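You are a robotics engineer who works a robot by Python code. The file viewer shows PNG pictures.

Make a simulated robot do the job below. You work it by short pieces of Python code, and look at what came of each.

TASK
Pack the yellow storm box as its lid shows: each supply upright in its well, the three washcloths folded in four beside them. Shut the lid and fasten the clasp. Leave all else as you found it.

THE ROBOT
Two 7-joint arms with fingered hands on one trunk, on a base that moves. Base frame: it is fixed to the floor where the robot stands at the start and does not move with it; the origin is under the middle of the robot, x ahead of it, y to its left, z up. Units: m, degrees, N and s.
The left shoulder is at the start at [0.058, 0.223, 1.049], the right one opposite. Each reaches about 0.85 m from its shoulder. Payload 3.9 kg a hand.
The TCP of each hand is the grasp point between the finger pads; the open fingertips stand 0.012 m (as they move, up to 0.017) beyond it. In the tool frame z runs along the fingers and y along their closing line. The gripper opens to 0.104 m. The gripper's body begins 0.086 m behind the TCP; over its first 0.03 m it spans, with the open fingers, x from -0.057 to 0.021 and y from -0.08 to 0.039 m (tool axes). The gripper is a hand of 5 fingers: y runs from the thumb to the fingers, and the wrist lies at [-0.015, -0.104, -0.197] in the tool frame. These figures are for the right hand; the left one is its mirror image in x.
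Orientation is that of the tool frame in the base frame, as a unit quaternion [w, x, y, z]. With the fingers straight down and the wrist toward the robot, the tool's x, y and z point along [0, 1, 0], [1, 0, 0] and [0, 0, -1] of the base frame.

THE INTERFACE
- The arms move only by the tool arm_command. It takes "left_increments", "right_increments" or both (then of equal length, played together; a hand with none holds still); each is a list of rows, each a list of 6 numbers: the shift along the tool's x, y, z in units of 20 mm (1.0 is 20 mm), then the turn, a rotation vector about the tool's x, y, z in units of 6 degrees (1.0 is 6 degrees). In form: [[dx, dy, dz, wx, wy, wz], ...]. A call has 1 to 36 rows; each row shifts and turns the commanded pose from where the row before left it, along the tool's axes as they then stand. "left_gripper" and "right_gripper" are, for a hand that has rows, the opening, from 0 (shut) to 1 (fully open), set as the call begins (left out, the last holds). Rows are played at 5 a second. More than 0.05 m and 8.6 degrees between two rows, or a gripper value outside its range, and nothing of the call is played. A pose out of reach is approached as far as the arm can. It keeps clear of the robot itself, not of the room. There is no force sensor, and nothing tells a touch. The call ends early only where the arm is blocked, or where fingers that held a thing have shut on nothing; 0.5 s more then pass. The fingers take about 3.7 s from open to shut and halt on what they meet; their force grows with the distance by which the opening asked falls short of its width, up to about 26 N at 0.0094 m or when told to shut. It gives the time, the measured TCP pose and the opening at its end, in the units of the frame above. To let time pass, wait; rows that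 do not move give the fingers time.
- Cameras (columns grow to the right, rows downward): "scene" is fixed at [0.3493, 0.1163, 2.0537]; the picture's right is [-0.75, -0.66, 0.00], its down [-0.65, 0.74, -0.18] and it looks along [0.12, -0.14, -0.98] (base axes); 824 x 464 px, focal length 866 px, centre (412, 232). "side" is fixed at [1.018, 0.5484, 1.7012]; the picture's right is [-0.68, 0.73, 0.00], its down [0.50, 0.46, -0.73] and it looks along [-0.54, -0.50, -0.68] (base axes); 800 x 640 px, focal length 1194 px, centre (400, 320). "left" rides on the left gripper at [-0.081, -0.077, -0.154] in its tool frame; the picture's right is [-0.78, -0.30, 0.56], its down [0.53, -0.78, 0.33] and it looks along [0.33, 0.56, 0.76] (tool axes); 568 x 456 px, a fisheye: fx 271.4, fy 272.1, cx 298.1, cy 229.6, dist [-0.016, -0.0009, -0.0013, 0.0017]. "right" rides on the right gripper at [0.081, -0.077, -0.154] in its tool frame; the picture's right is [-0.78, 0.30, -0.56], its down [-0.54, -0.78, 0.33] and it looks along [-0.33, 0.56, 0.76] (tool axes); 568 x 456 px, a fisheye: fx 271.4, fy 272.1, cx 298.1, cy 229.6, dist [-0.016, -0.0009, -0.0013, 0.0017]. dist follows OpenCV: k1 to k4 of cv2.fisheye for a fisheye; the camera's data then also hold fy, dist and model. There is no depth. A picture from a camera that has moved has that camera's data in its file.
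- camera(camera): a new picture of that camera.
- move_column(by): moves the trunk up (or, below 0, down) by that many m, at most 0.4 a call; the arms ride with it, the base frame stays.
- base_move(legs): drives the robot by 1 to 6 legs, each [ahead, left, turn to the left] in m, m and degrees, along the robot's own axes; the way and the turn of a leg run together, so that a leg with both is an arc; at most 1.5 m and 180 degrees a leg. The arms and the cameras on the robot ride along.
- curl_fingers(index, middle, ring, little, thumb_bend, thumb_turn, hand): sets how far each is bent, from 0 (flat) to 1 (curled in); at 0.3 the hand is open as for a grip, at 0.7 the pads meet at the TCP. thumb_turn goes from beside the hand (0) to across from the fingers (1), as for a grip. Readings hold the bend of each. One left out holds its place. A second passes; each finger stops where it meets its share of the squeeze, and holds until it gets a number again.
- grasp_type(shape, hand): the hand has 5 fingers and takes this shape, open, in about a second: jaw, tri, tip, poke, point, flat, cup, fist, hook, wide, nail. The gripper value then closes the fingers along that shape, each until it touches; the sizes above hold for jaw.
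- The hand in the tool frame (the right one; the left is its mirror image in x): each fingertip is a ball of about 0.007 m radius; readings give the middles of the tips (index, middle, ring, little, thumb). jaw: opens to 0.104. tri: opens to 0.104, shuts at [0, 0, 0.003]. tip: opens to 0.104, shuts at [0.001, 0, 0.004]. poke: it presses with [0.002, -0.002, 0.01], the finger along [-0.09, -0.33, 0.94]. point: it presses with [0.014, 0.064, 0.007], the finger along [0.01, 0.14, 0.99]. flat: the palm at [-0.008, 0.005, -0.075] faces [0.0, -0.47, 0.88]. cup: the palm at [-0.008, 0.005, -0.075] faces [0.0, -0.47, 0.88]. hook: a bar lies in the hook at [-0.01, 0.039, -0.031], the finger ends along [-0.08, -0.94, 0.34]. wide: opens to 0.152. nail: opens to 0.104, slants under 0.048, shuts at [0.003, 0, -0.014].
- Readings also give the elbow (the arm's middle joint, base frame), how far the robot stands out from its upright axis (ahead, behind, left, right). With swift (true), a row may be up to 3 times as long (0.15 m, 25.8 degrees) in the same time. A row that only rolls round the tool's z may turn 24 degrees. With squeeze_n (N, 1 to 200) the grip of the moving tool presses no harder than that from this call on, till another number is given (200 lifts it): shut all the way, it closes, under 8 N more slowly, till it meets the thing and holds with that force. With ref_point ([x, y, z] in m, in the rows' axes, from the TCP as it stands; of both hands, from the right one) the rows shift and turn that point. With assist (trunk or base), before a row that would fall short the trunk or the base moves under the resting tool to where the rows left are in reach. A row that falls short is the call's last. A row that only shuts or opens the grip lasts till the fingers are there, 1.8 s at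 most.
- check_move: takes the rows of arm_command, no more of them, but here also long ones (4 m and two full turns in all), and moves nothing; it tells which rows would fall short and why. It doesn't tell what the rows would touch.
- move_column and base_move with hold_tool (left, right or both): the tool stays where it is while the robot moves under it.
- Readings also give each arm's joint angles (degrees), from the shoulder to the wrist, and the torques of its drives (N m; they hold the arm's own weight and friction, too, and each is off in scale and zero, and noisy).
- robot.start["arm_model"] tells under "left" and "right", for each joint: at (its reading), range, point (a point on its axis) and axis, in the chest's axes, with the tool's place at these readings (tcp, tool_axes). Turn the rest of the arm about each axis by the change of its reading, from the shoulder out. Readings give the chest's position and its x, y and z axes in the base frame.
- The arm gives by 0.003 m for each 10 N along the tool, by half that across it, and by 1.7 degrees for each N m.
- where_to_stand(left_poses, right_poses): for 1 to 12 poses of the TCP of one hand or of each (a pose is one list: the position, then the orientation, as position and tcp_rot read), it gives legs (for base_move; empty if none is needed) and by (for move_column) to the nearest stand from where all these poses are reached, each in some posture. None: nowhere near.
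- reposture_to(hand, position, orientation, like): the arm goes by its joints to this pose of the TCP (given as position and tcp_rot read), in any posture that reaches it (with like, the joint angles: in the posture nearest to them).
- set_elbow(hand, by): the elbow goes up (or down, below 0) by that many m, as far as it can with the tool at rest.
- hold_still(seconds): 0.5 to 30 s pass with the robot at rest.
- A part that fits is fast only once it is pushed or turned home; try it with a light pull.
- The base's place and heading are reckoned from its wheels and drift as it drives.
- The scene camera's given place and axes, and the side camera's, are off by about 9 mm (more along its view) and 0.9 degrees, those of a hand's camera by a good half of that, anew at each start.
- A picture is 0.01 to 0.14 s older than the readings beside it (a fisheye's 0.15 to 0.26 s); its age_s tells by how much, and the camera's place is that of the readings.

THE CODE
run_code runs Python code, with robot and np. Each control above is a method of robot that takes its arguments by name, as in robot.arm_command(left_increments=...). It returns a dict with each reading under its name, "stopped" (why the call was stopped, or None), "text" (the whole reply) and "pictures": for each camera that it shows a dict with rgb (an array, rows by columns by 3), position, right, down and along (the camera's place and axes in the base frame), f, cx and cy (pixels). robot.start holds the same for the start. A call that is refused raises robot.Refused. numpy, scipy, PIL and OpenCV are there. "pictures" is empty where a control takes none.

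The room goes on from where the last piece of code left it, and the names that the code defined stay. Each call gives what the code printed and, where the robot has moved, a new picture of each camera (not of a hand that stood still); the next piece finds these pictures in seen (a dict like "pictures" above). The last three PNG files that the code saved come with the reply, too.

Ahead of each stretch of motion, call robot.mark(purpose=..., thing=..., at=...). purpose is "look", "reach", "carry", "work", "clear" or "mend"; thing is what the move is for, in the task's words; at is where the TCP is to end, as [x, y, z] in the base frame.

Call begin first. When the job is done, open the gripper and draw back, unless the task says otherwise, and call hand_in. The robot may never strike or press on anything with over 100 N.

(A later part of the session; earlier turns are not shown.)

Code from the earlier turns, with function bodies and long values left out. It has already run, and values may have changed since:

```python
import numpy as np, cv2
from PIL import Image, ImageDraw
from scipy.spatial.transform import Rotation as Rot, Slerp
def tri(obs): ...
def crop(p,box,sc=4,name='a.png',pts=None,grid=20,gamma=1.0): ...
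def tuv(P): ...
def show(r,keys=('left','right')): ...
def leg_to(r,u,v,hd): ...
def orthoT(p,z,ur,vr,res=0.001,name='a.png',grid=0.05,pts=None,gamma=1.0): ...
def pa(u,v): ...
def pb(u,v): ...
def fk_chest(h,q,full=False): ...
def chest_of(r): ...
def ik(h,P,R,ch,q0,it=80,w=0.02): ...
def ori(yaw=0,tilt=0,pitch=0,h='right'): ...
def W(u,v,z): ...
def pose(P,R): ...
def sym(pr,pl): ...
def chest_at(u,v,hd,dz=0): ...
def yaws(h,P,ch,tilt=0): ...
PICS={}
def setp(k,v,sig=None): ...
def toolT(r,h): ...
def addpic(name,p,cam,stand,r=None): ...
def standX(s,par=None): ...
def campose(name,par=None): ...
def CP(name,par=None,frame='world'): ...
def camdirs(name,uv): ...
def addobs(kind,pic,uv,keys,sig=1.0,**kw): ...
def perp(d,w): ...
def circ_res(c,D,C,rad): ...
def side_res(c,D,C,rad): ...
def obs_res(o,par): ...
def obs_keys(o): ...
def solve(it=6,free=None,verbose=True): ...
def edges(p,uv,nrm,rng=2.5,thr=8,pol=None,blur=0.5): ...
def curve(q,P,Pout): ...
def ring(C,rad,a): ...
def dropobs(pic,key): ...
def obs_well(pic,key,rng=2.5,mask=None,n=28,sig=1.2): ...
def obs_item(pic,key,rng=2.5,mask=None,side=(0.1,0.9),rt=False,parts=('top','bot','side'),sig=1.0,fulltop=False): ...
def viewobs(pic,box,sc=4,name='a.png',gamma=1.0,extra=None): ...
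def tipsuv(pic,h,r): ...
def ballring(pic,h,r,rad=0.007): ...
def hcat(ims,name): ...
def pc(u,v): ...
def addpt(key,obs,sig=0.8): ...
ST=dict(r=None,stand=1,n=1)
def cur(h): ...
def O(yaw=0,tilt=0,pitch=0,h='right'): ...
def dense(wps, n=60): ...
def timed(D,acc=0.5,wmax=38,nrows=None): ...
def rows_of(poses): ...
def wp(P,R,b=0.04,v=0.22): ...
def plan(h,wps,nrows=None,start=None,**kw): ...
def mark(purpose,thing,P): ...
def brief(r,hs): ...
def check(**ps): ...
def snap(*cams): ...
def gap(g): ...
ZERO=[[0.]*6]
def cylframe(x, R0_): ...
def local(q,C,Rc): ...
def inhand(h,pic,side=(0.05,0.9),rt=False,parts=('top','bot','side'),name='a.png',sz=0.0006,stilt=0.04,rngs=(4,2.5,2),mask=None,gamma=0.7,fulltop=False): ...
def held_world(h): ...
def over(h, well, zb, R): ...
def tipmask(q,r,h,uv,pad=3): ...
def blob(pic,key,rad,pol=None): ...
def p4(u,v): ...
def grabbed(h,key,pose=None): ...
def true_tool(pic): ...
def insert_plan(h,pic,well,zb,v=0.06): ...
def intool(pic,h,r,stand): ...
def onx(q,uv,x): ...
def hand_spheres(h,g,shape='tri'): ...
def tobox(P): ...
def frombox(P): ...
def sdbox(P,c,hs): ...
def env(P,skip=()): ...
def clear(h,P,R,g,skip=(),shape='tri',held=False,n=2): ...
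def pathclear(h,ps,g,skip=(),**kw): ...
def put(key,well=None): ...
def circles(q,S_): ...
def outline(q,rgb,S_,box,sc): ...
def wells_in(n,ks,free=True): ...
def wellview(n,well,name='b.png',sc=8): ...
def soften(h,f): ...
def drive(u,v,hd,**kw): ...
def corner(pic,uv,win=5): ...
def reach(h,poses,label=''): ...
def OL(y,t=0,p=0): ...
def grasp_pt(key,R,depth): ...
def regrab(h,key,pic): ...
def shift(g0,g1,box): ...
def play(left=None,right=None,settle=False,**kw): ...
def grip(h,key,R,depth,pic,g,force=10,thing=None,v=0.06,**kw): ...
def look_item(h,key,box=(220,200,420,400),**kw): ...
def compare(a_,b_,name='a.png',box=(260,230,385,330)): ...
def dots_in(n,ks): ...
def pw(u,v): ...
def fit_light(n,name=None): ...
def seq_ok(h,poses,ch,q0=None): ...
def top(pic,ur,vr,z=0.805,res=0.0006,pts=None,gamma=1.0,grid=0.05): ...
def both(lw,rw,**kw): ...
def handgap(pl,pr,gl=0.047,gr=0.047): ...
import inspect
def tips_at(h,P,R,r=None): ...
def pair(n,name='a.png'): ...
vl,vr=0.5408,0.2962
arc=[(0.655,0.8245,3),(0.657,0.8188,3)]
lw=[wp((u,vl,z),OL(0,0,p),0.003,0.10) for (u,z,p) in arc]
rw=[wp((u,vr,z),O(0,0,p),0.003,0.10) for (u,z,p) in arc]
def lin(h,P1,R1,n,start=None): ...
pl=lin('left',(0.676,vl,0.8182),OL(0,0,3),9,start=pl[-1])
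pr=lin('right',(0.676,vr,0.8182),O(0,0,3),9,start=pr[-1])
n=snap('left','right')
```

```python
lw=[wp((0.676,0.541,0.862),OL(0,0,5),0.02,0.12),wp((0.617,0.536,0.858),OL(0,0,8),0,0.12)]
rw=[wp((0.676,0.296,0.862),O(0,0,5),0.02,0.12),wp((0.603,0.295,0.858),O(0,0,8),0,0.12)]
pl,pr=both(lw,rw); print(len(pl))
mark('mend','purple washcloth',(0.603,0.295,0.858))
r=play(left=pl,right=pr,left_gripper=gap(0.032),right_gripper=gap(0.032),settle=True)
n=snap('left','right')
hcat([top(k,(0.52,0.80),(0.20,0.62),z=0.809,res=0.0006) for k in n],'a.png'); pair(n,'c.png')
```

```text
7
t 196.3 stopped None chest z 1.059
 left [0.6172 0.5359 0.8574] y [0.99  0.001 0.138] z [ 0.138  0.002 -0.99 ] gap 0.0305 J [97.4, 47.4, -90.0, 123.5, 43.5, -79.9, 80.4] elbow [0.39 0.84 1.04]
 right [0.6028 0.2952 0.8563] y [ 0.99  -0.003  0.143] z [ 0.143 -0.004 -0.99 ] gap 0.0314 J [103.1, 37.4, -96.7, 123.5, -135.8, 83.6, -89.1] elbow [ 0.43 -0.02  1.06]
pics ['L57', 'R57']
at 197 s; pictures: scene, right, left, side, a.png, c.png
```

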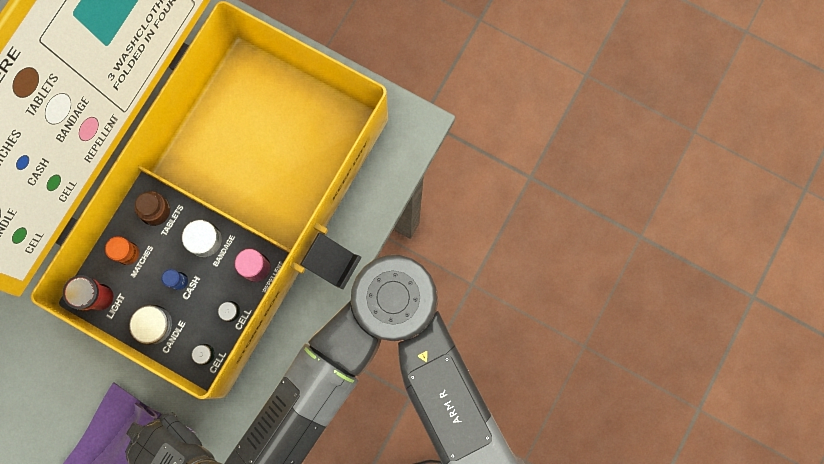

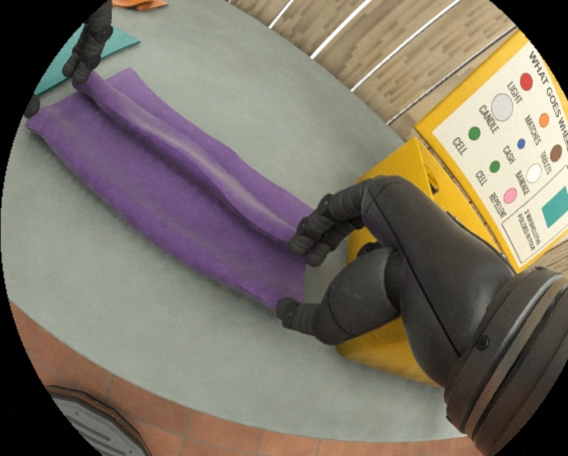

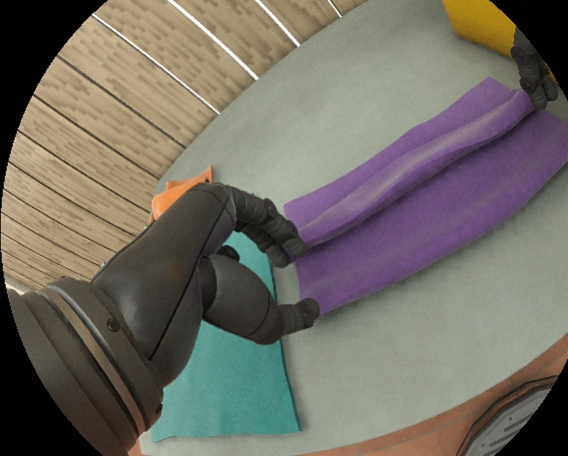

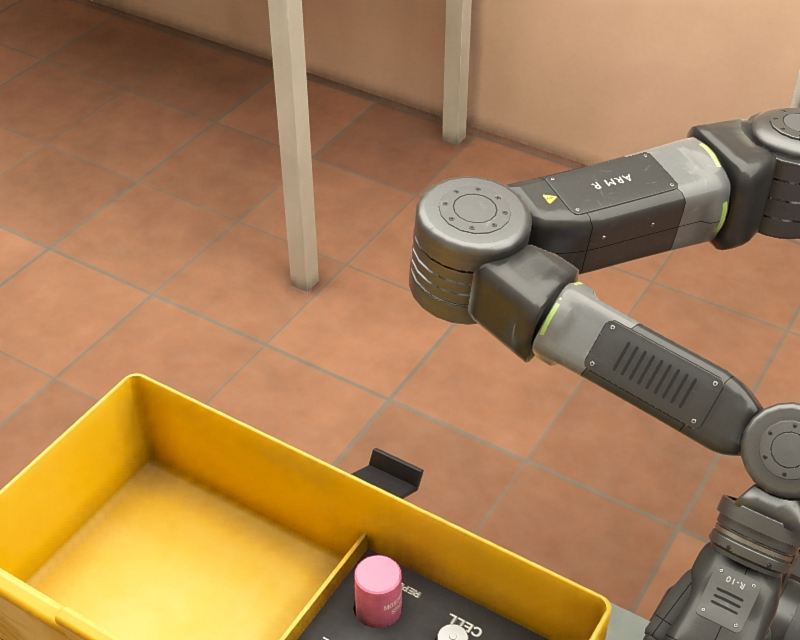

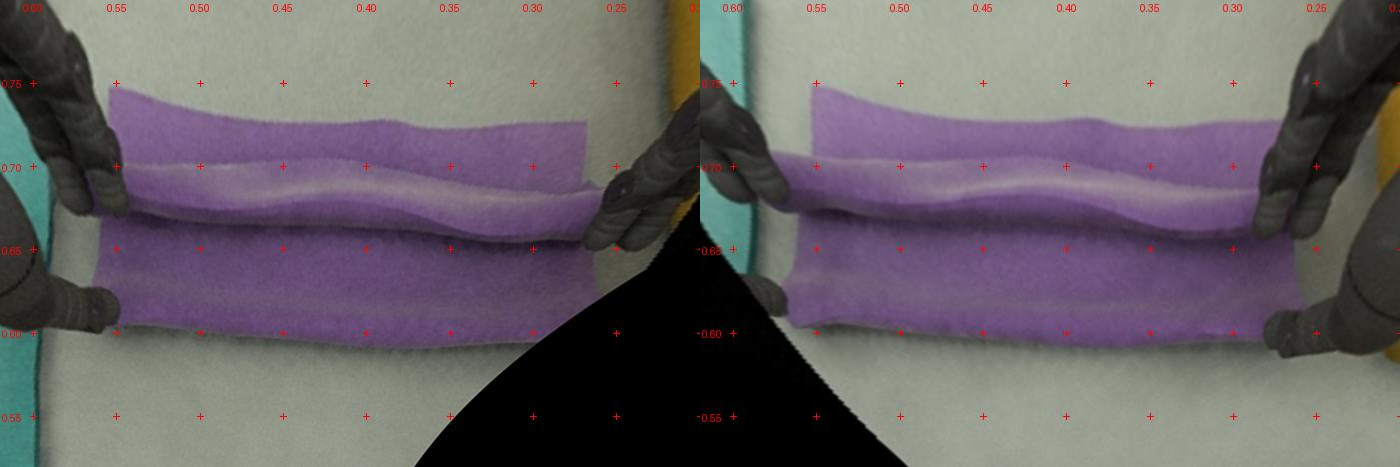

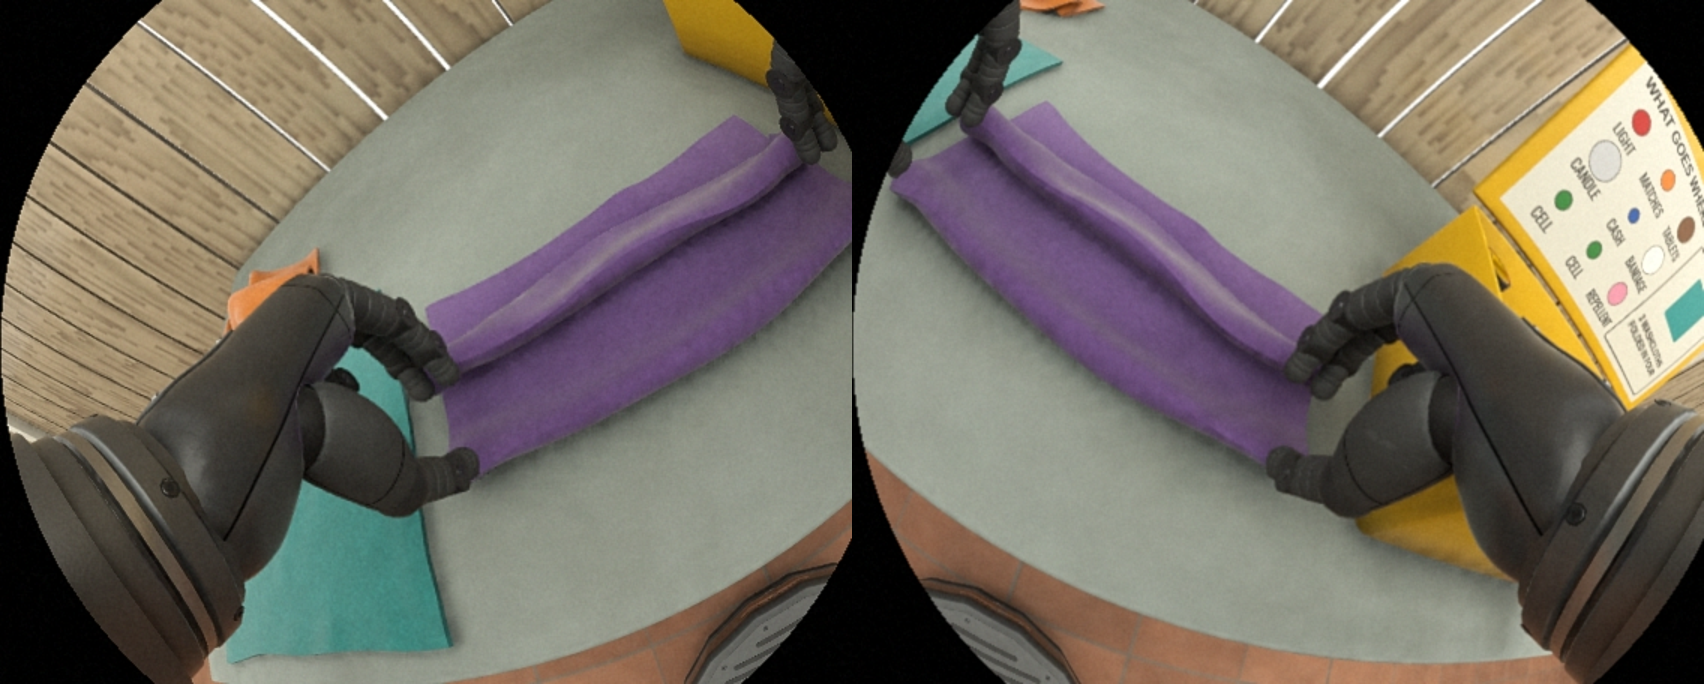

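```python
GL=np.array([0.6150,0.535,0.8170]); GR=np.array([0.6050,0.295,0.8170])
pl,pr=both([wp(GL,OL(0,0,8),0,0.08)],[wp(GR,O(0,0,8),0,0.08)])
mark('reach','purple washcloth',GR)
r=play(left=pl,right=pr)
r=play(left=ZERO,right=ZERO,left_gripper=0,right_gripper=0,settle=True)
print(r['left_fingertips'],r['right_fingertips'])
n=snap('left','right')
hcat([top(k,(0.52,0.80),(0.20,0.62),z=0.809,res=0.0006) for k in n],'a.png'); pair(n,'c.png')
```

```text
t 198.3 stopped None chest z 1.058
 left [0.6151 0.5346 0.8171] y [0.989 0.001 0.146] z [ 0.146 -0.001 -0.989] gap 0.0305 J [93.4, 47.1, -93.6, 123.4, 36.5, -77.4, 84.0] elbow [0.39 0.84 1.02]
 right [0.6051 0.2949 0.8175] y [0.99  0.005 0.139] z [ 0.139 -0.002 -0.99 ] gap 0.0314 J [98.8, 37.2, -99.6, 122.2, -141.7, 80.9, -87.8] elbow [ 0.43 -0.02  1.04]
t 200.8 stopped None chest z 1.058
 left [0.6148 0.5333 0.8179] y [0.989 0.001 0.147] z [ 0.147 -0.003 -0.989] gap 0.0000 J [93.5, 47.0, -93.5, 123.4, 36.7, -77.3, 84.0] elbow [0.39 0.84 1.02]
 right [0.6049 0.2952 0.8179] y [0.99  0.007 0.139] z [ 0.139 -0.002 -0.99 ] gap 0.0003 J [98.9, 37.2, -99.5, 122.2, -141.6, 80.9, -87.8] elbow [ 0.43 -0.02  1.04]
[[-0.0081, 0.0043, 0.0041], [0.008, 0.0031, 0.0043], [0.025, -0.0078, -0.0607], [0.0355, -0.0075, -0.0666], [0.0003, -0.011, 0.0036]] [[0.0094, 0.0028, 0.0037], [-0.0136, 0.0052, 0.0029], [-0.0239, -0.007, -0.0619], [-0.0354, -0.0084, -0.0666], [-0.0004, -0.0113, 0.0028]]
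pics ['L58', 'R58']
at 201 s; pictures: scene, right, left, side, a.png, c.png
```

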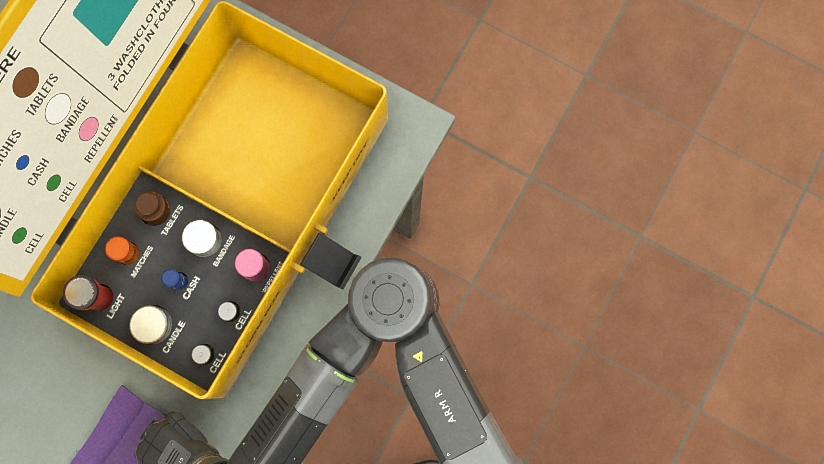

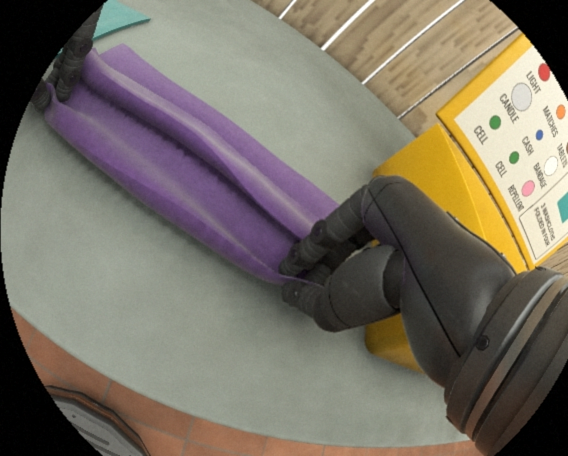

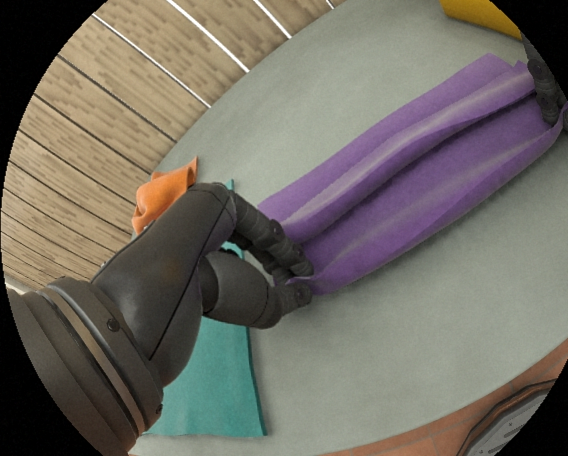

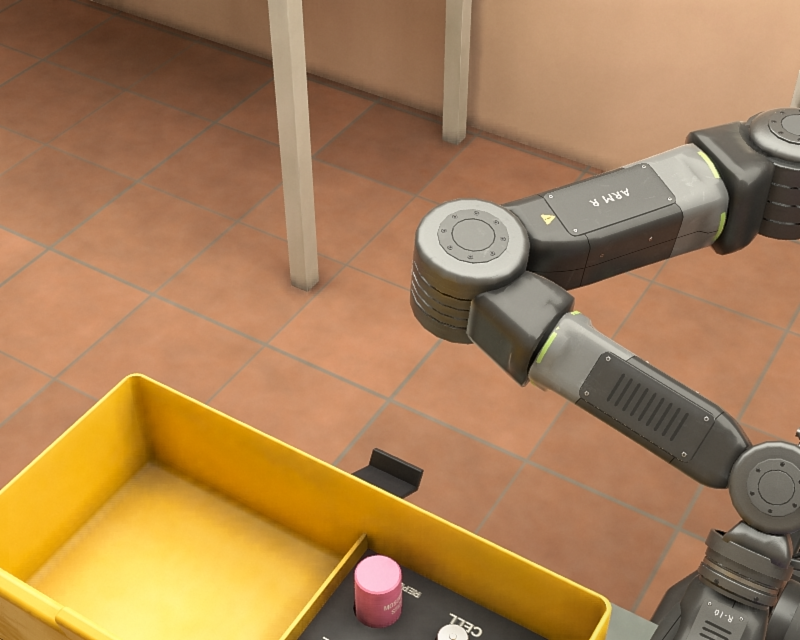

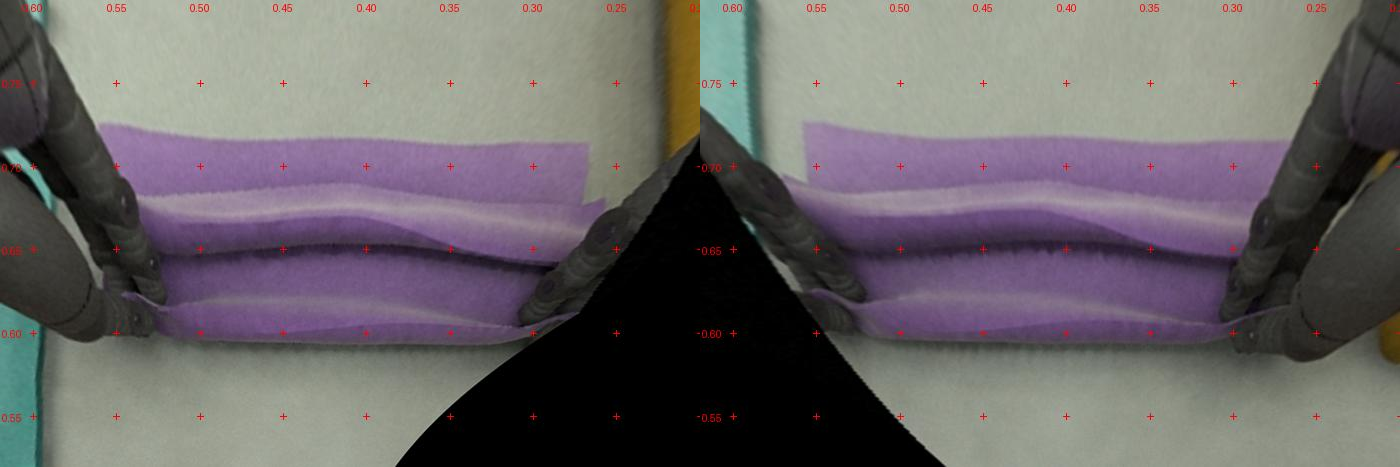

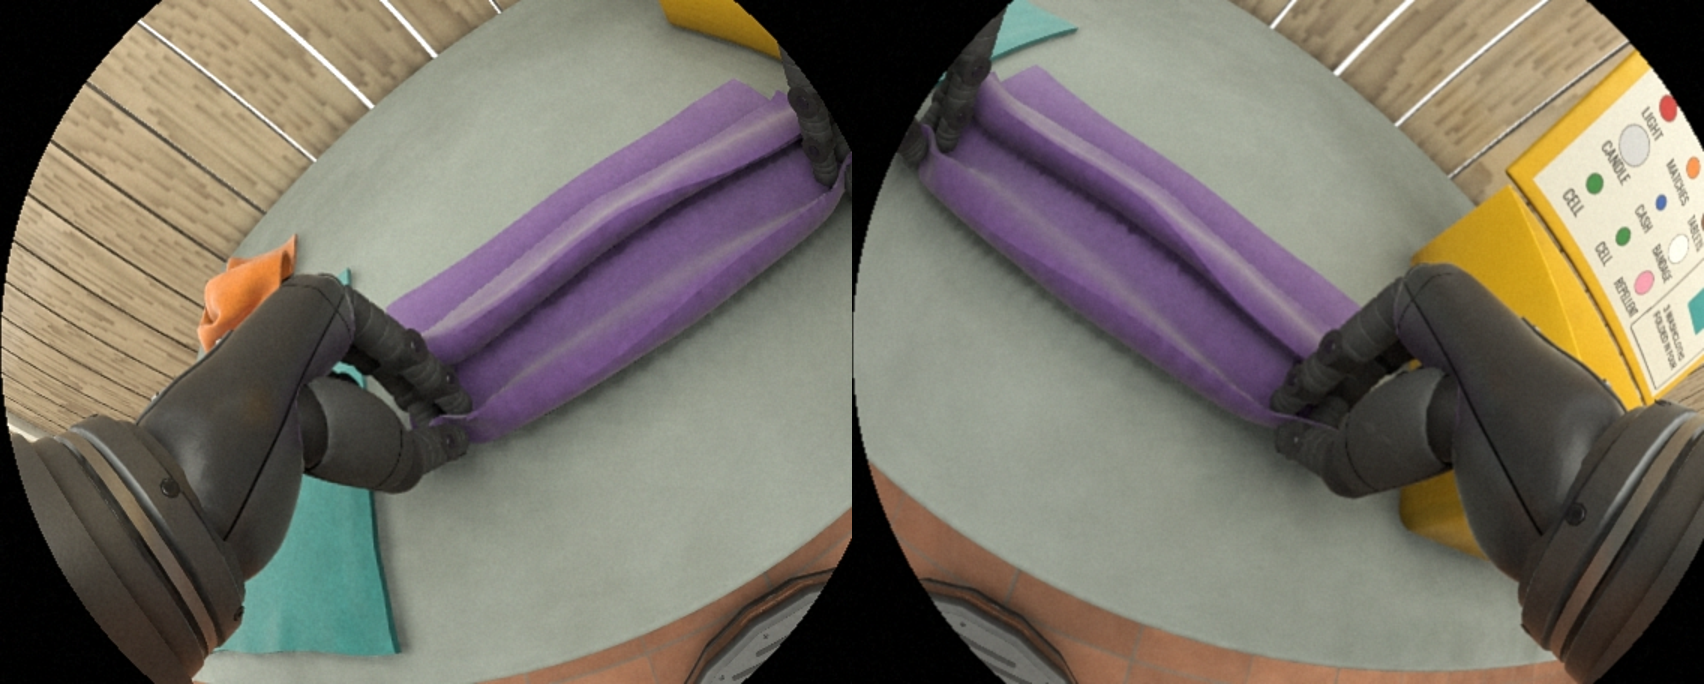

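```python
vl,vr=0.535,0.2945
lw=[wp((0.635,vl,0.885),OL(0,0,8),0.04,0.16),wp((0.715,vl,0.972),OL(0,0,8),0,0.16)]
rw=[wp((0.630,vr,0.885),O(0,0,8),0.04,0.16),wp((0.715,vr,0.972),O(0,0,8),0,0.16)]
pl,pr=both(lw,rw,acc=0.35)
mark('work','purple washcloth',(0.715,vr,0.972))
r=play(left=pl,right=pr,settle=True)
n=snap('left','right','scene')
pair(n[:2],'c.png')
```

```text
t 203.1 stopped None chest z 1.058
 left [0.7153 0.5359 0.971 ] y [0.991 0.003 0.136] z [ 0.136  0.004 -0.991] gap 0.0000 J [108.4, 38.5, -83.5, 98.4, 59.3, -78.4, 61.5] elbow [0.42 0.8  1.09]
 right [0.7152 0.294  0.9721] y [ 0.99  -0.002  0.143] z [ 0.143  0.001 -0.99 ] gap 0.0000 J [113.3, 31.2, -90.1, 96.1, -119.3, 77.0, -111.5] elbow [0.44 0.01 1.12]
pics ['L59', 'R59', 'sc59']
at 204 s; pictures: scene, right, left, side, c.png
```

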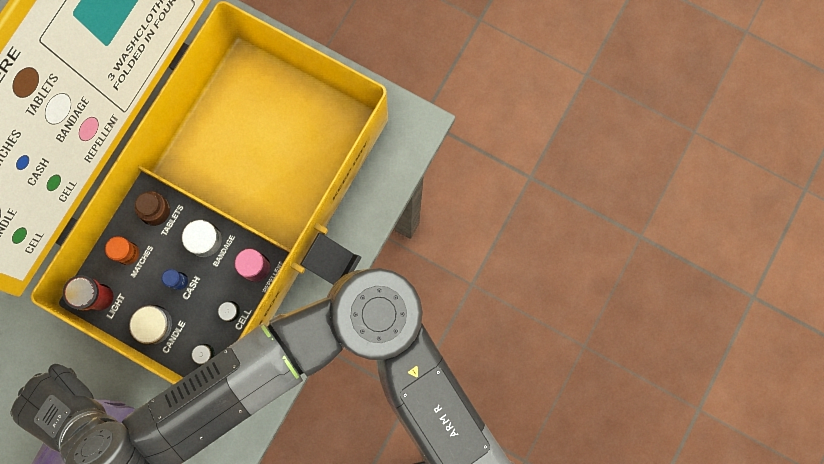

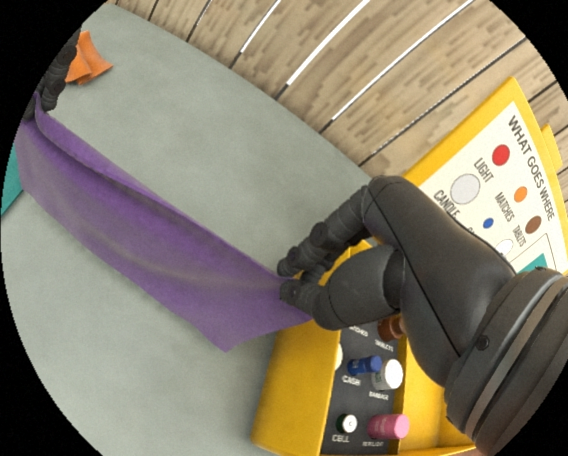

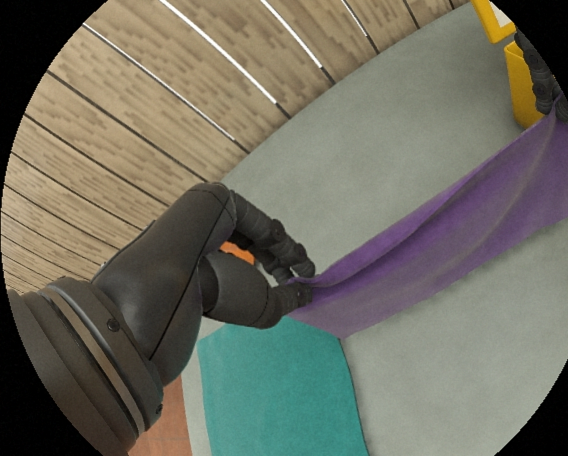

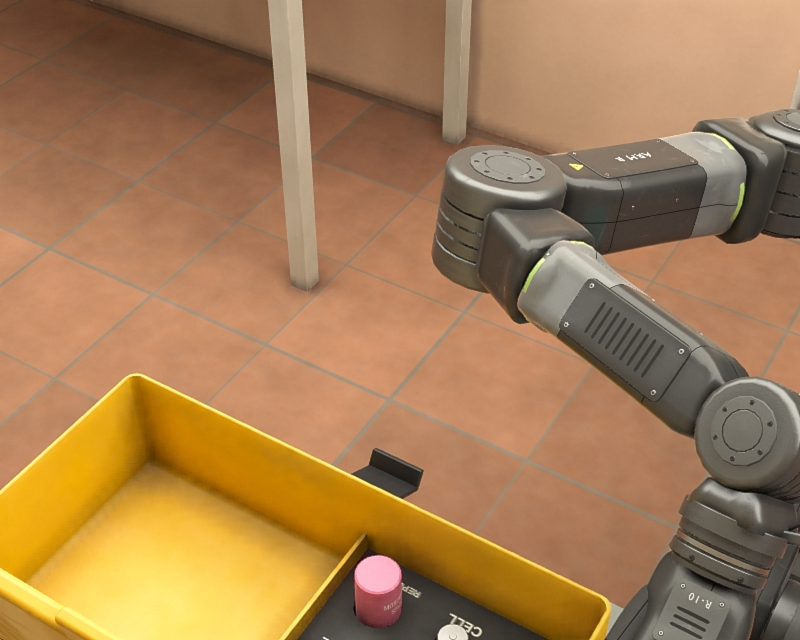

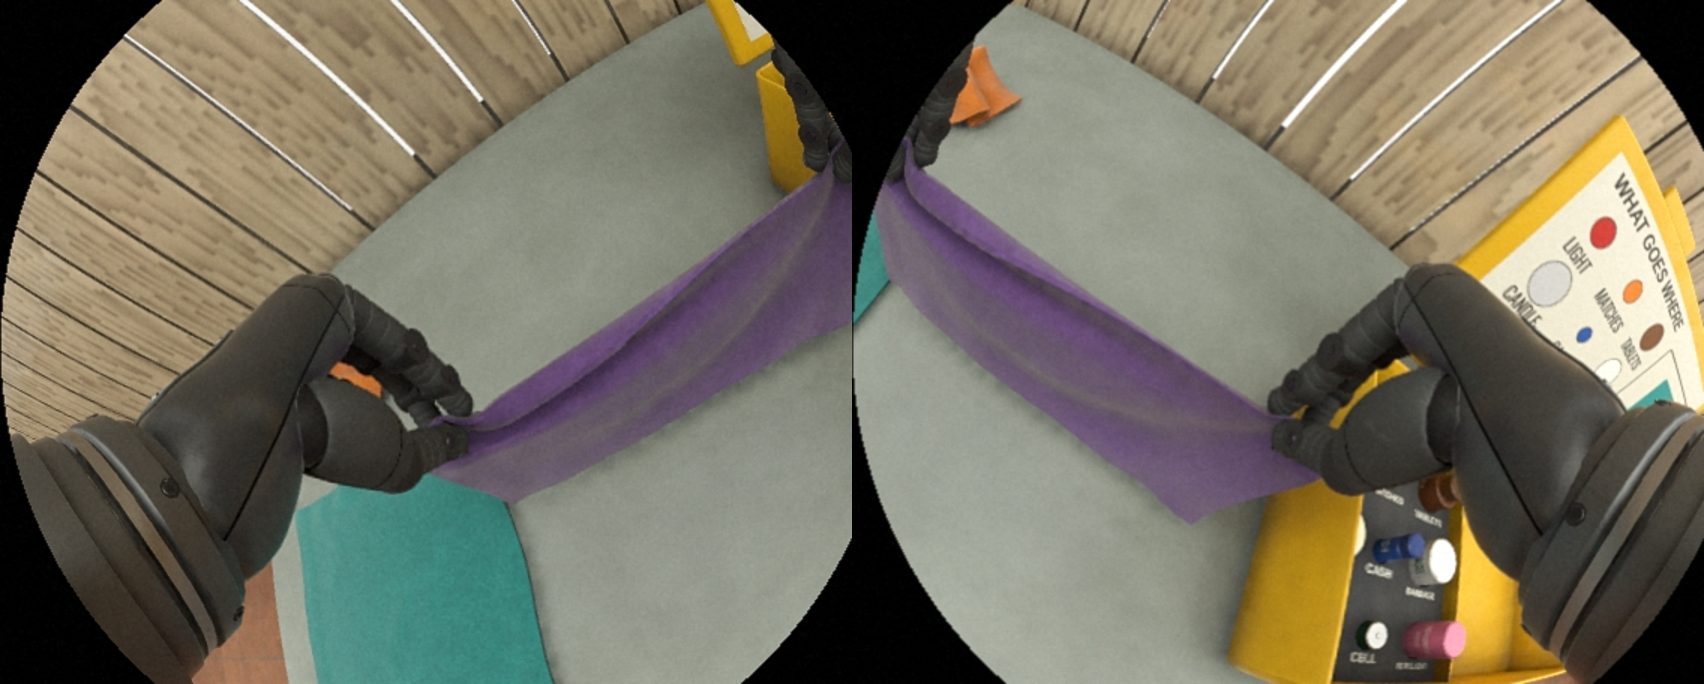

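```python
a=crop(PICS['L59']['p'],(290,290,390,370),6,'x.jpg'); b=crop(PICS['R59']['p'],(0,140,100,220),6,'y.jpg'); c=crop(PICS['R59']['p'],(180,290,280,370),6,'z.jpg'); d=crop(PICS['sc59']['p'],(70,380,170,460),6,'w.jpg')
hcat([Image.open(f) for f in ('x.jpg','y.jpg')],'a.png'); hcat([Image.open(f) for f in ('z.jpg','w.jpg')],'b.png')
print(tri([(CP('L59'),(343,338)),(CP('R59'),(22,187))]))
print(tri([(CP('R59'),(226,351)),(CP('sc59'),(134,409))]))
```

```text
(array([0.7011, 0.5724, 0.8395]), array([0.0001, 0.0001]))
(array([0.68  , 0.2765, 0.8277]), array([0.001, 0.001]))
at 204 s; pictures: a.png, b.png
```

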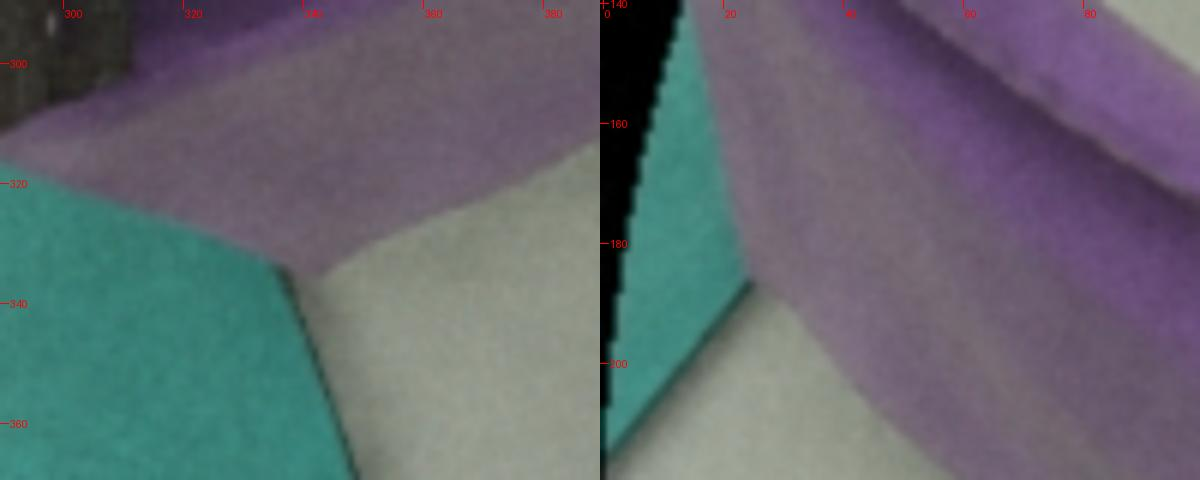

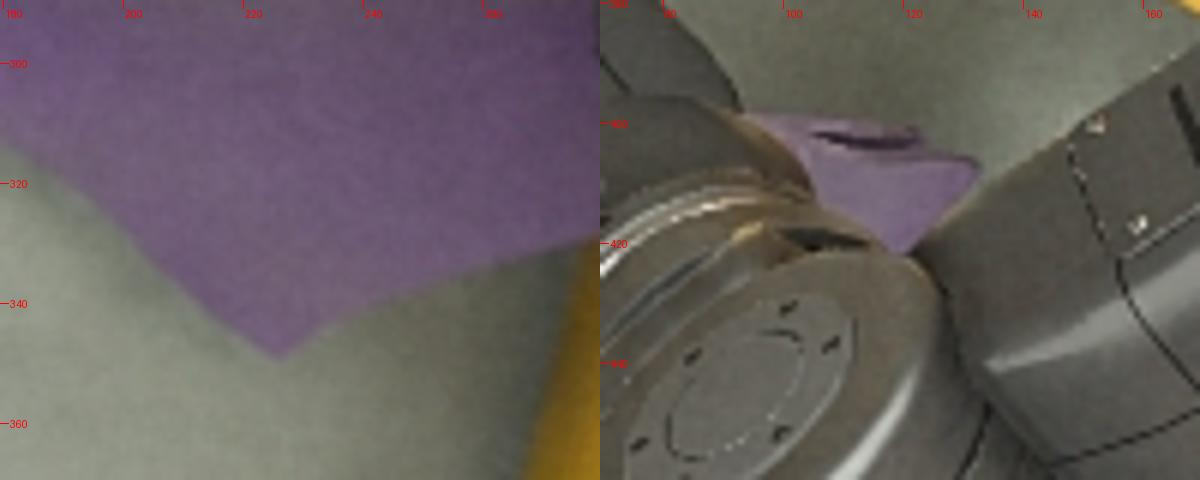

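```python
arc=[(0.772,0.974,8,0.015),(0.725,0.938,8,0.02),(0.660,0.915,8,0.03),(0.605,0.872,8,0.03),(0.555,0.828,8,0)]
lw=[wp((u,vl+0.001,z),OL(0,0,p),b,0.13) for (u,z,p,b) in arc]
rw=[wp((u,vr,z),O(0,0,p),b,0.13) for (u,z,p,b) in arc]
pl,pr=both(lw,rw,acc=0.3); print(len(pl)); t=check(left=pl,right=pr)
if 'fall short' not in t:
    mark('work','purple washcloth',(0.555,vr,0.828))
    r=play(left=pl,right=pr,settle=True)
    n=snap('left','right')
    hcat([top(k,(0.48,0.78),(0.20,0.62),z=0.809,res=0.0006) for k in n],'a.png'); pair(n,'c.png')
```

```text
15
check: every row is in reach
left fingertips at the last pose, as now bent (base frame): [[0.446, 0.625, 0.825], [0.441, 0.642, 0.824], [0.422, 0.655, 0.893], [0.417, 0.666, 0.896], [0.429, 0.632, 0.822]]
right fingertips at the last pose, as now bent (base frame): [[0.486, 0.405, 0.824], [0.492, 0.386, 0.825], [0.478, 0.367, 0.892], [0.479, 0.355, 0.897], [0.475, 0.395, 0.823]]
t 208.5 stopped None chest z 1.058
 left [0.5554 0.5363 0.8281] y [0.99  0.001 0.138] z [ 0.138  0.002 -0.99 ] gap 0.0000 J [94.0, 50.0, -93.6, 135.4, 36.7, -85.1, 89.1] elbow [0.38 0.85 1.03]
 right [0.5545 0.2945 0.828 ] y [ 0.99  -0.002  0.143] z [ 0.143  0.001 -0.99 ] gap 0.0000 J [99.9, 38.1, -99.8, 132.4, -141.6, 88.3, -81.4] elbow [ 0.42 -0.02  1.05]
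pics ['L60', 'R60']
at 209 s; pictures: scene, right, left, side, a.png, c.png
```

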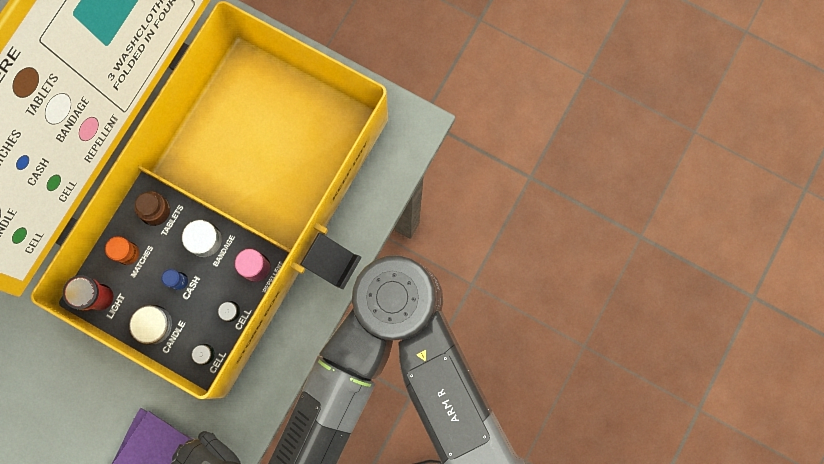

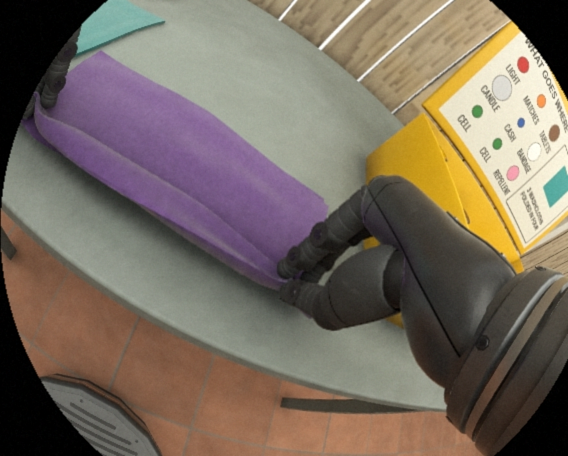

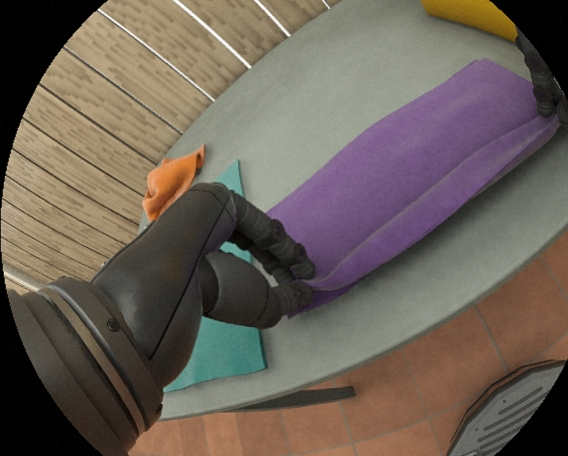

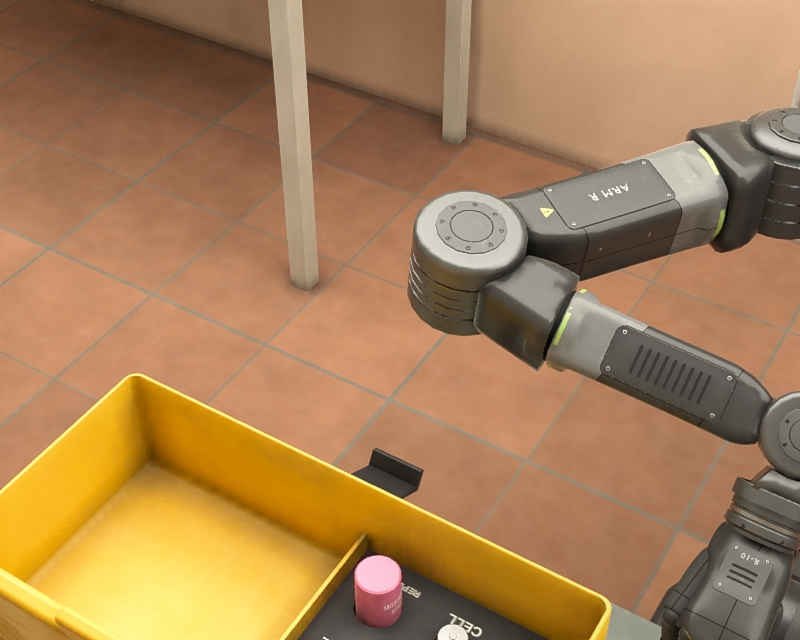

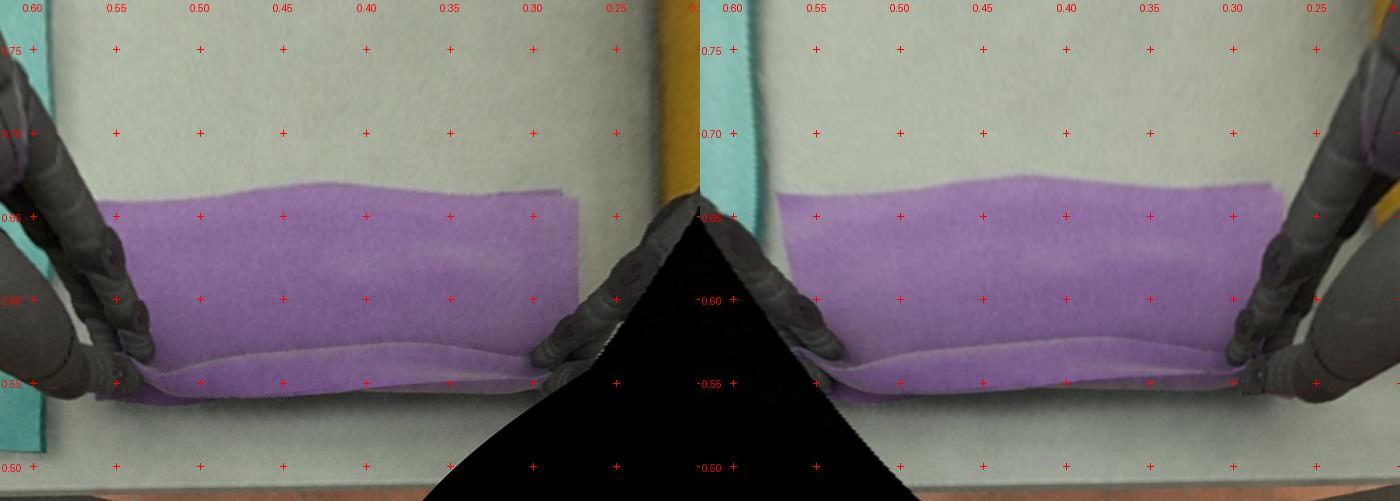

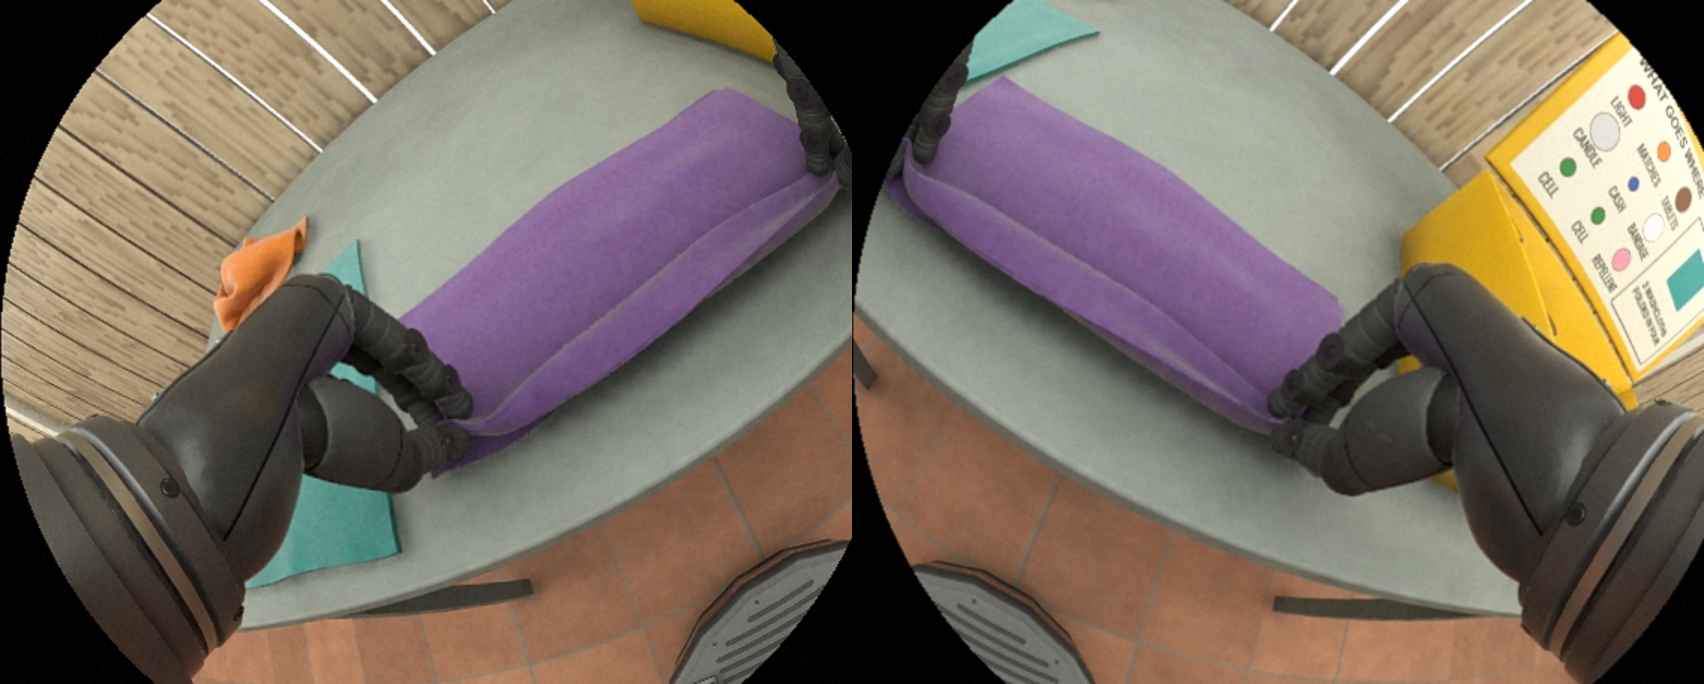

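```python
reach('right',[((0.57,0.31,0.88),O(10)),((0.60,0.415,0.87),O(90)),((0.60,0.415,0.816),O(90)),((0.60,0.415,1.0),O(90)),((0.62,0.2,1.11),O(45)),((0.63,-0.14,1.11),O(0)),((0.63,-0.14,0.97),O(0)),((0.78,-0.14,0.835),O(0))],'second fold')
reach('right',[((0.58,0.33,0.88),O(0)),((0.665,0.63,0.87),O(0)),((0.665,0.63,0.812),O(0)),((0.665,0.63,0.97),O(0)),((0.76,0.30,0.97),O(0))],'teal R')
reach('left',[((0.58,0.56,0.88),OL(0)),((0.665,0.87,0.87),OL(0)),((0.665,0.87,0.812),OL(0)),((0.665,0.87,0.97),OL(0)),((0.76,0.54,0.97),OL(0))],'teal L');
```

```text
second fold -> right hand would fall short: row 2, 3, 4, 5, 6, 7, 8 (row 2: joint 7 at its end (1 is at the shoulder); short by 0.035 m and 26.0 degrees; another posture of the arm reaches the last pose; with assist the robot looks for a place from which the rows are in reach)
teal R -> right hand would fall short: row 2, 3, 4 (row 2: joint 2 at its end (1 is at the shoulder); short by 0.017 m and 0.0 degrees; another posture of the arm reaches the last pose; with assist the robot looks for a place from which the rows are in reach)
teal L -> every row is in reach
at 209 s; pictures: scene, side
```

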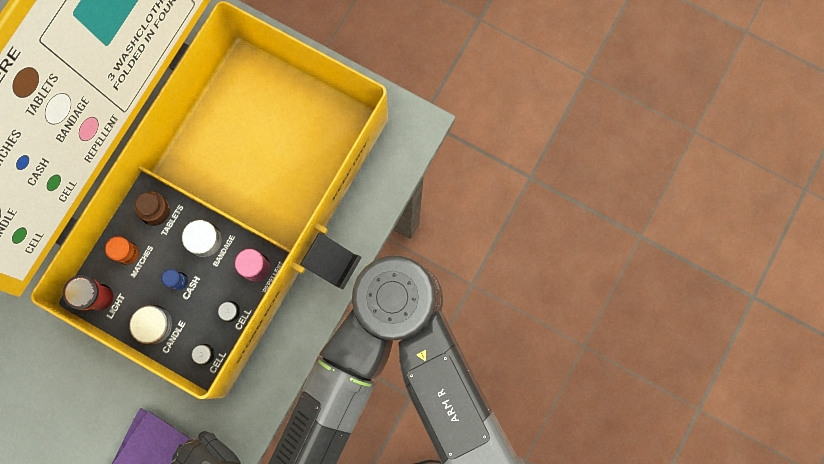

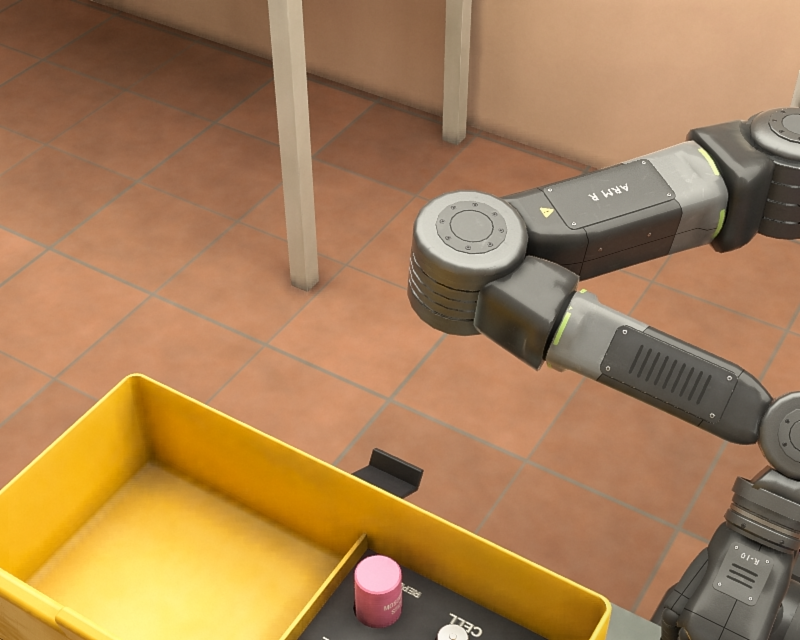

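```python
reach('right',[((0.57,0.31,0.88),O(-10)),((0.59,0.38,0.88),O(-60)),((0.60,0.42,0.87),O(-90)),((0.60,0.42,0.816),O(-90)),((0.60,0.42,1.0),O(-90)),((0.62,0.2,1.11),O(-45)),((0.63,-0.14,1.11),O(0)),((0.63,-0.14,0.97),O(0)),((0.78,-0.14,0.835),O(0))],'second fold')
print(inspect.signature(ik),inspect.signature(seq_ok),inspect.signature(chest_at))
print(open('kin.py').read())
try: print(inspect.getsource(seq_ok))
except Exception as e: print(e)
```

```text
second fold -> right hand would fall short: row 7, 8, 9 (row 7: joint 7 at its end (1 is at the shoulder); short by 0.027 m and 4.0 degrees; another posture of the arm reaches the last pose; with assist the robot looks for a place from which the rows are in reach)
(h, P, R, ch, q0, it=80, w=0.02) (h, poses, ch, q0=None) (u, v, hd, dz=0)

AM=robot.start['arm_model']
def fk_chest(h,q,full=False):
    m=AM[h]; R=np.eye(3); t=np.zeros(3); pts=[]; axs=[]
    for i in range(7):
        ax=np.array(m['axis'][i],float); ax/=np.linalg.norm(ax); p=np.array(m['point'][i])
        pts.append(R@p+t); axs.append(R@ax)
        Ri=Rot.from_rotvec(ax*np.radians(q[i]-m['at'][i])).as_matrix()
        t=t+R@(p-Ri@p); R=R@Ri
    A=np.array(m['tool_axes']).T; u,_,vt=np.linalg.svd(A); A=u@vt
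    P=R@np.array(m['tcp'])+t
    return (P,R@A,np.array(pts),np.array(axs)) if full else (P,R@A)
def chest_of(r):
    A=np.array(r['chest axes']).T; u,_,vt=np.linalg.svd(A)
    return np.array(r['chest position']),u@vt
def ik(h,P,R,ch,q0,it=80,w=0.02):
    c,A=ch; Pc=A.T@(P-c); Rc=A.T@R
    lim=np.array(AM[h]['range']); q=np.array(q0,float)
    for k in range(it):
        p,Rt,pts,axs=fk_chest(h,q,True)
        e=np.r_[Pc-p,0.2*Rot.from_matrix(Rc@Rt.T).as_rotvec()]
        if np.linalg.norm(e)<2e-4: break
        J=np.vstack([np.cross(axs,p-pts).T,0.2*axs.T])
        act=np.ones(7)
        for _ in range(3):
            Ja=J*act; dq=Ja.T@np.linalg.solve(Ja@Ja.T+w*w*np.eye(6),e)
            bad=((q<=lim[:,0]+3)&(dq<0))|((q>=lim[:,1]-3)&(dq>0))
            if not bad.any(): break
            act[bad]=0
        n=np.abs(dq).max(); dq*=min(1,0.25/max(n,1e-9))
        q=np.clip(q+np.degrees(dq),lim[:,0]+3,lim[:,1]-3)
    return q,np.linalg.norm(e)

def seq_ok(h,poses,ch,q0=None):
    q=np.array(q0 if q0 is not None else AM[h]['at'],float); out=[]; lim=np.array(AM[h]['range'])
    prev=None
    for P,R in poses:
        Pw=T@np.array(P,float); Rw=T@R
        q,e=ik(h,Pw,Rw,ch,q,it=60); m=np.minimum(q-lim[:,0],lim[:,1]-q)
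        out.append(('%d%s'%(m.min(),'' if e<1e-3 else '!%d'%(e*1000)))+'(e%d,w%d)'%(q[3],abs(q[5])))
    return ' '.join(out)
at 209 s; pictures: scene, side
```

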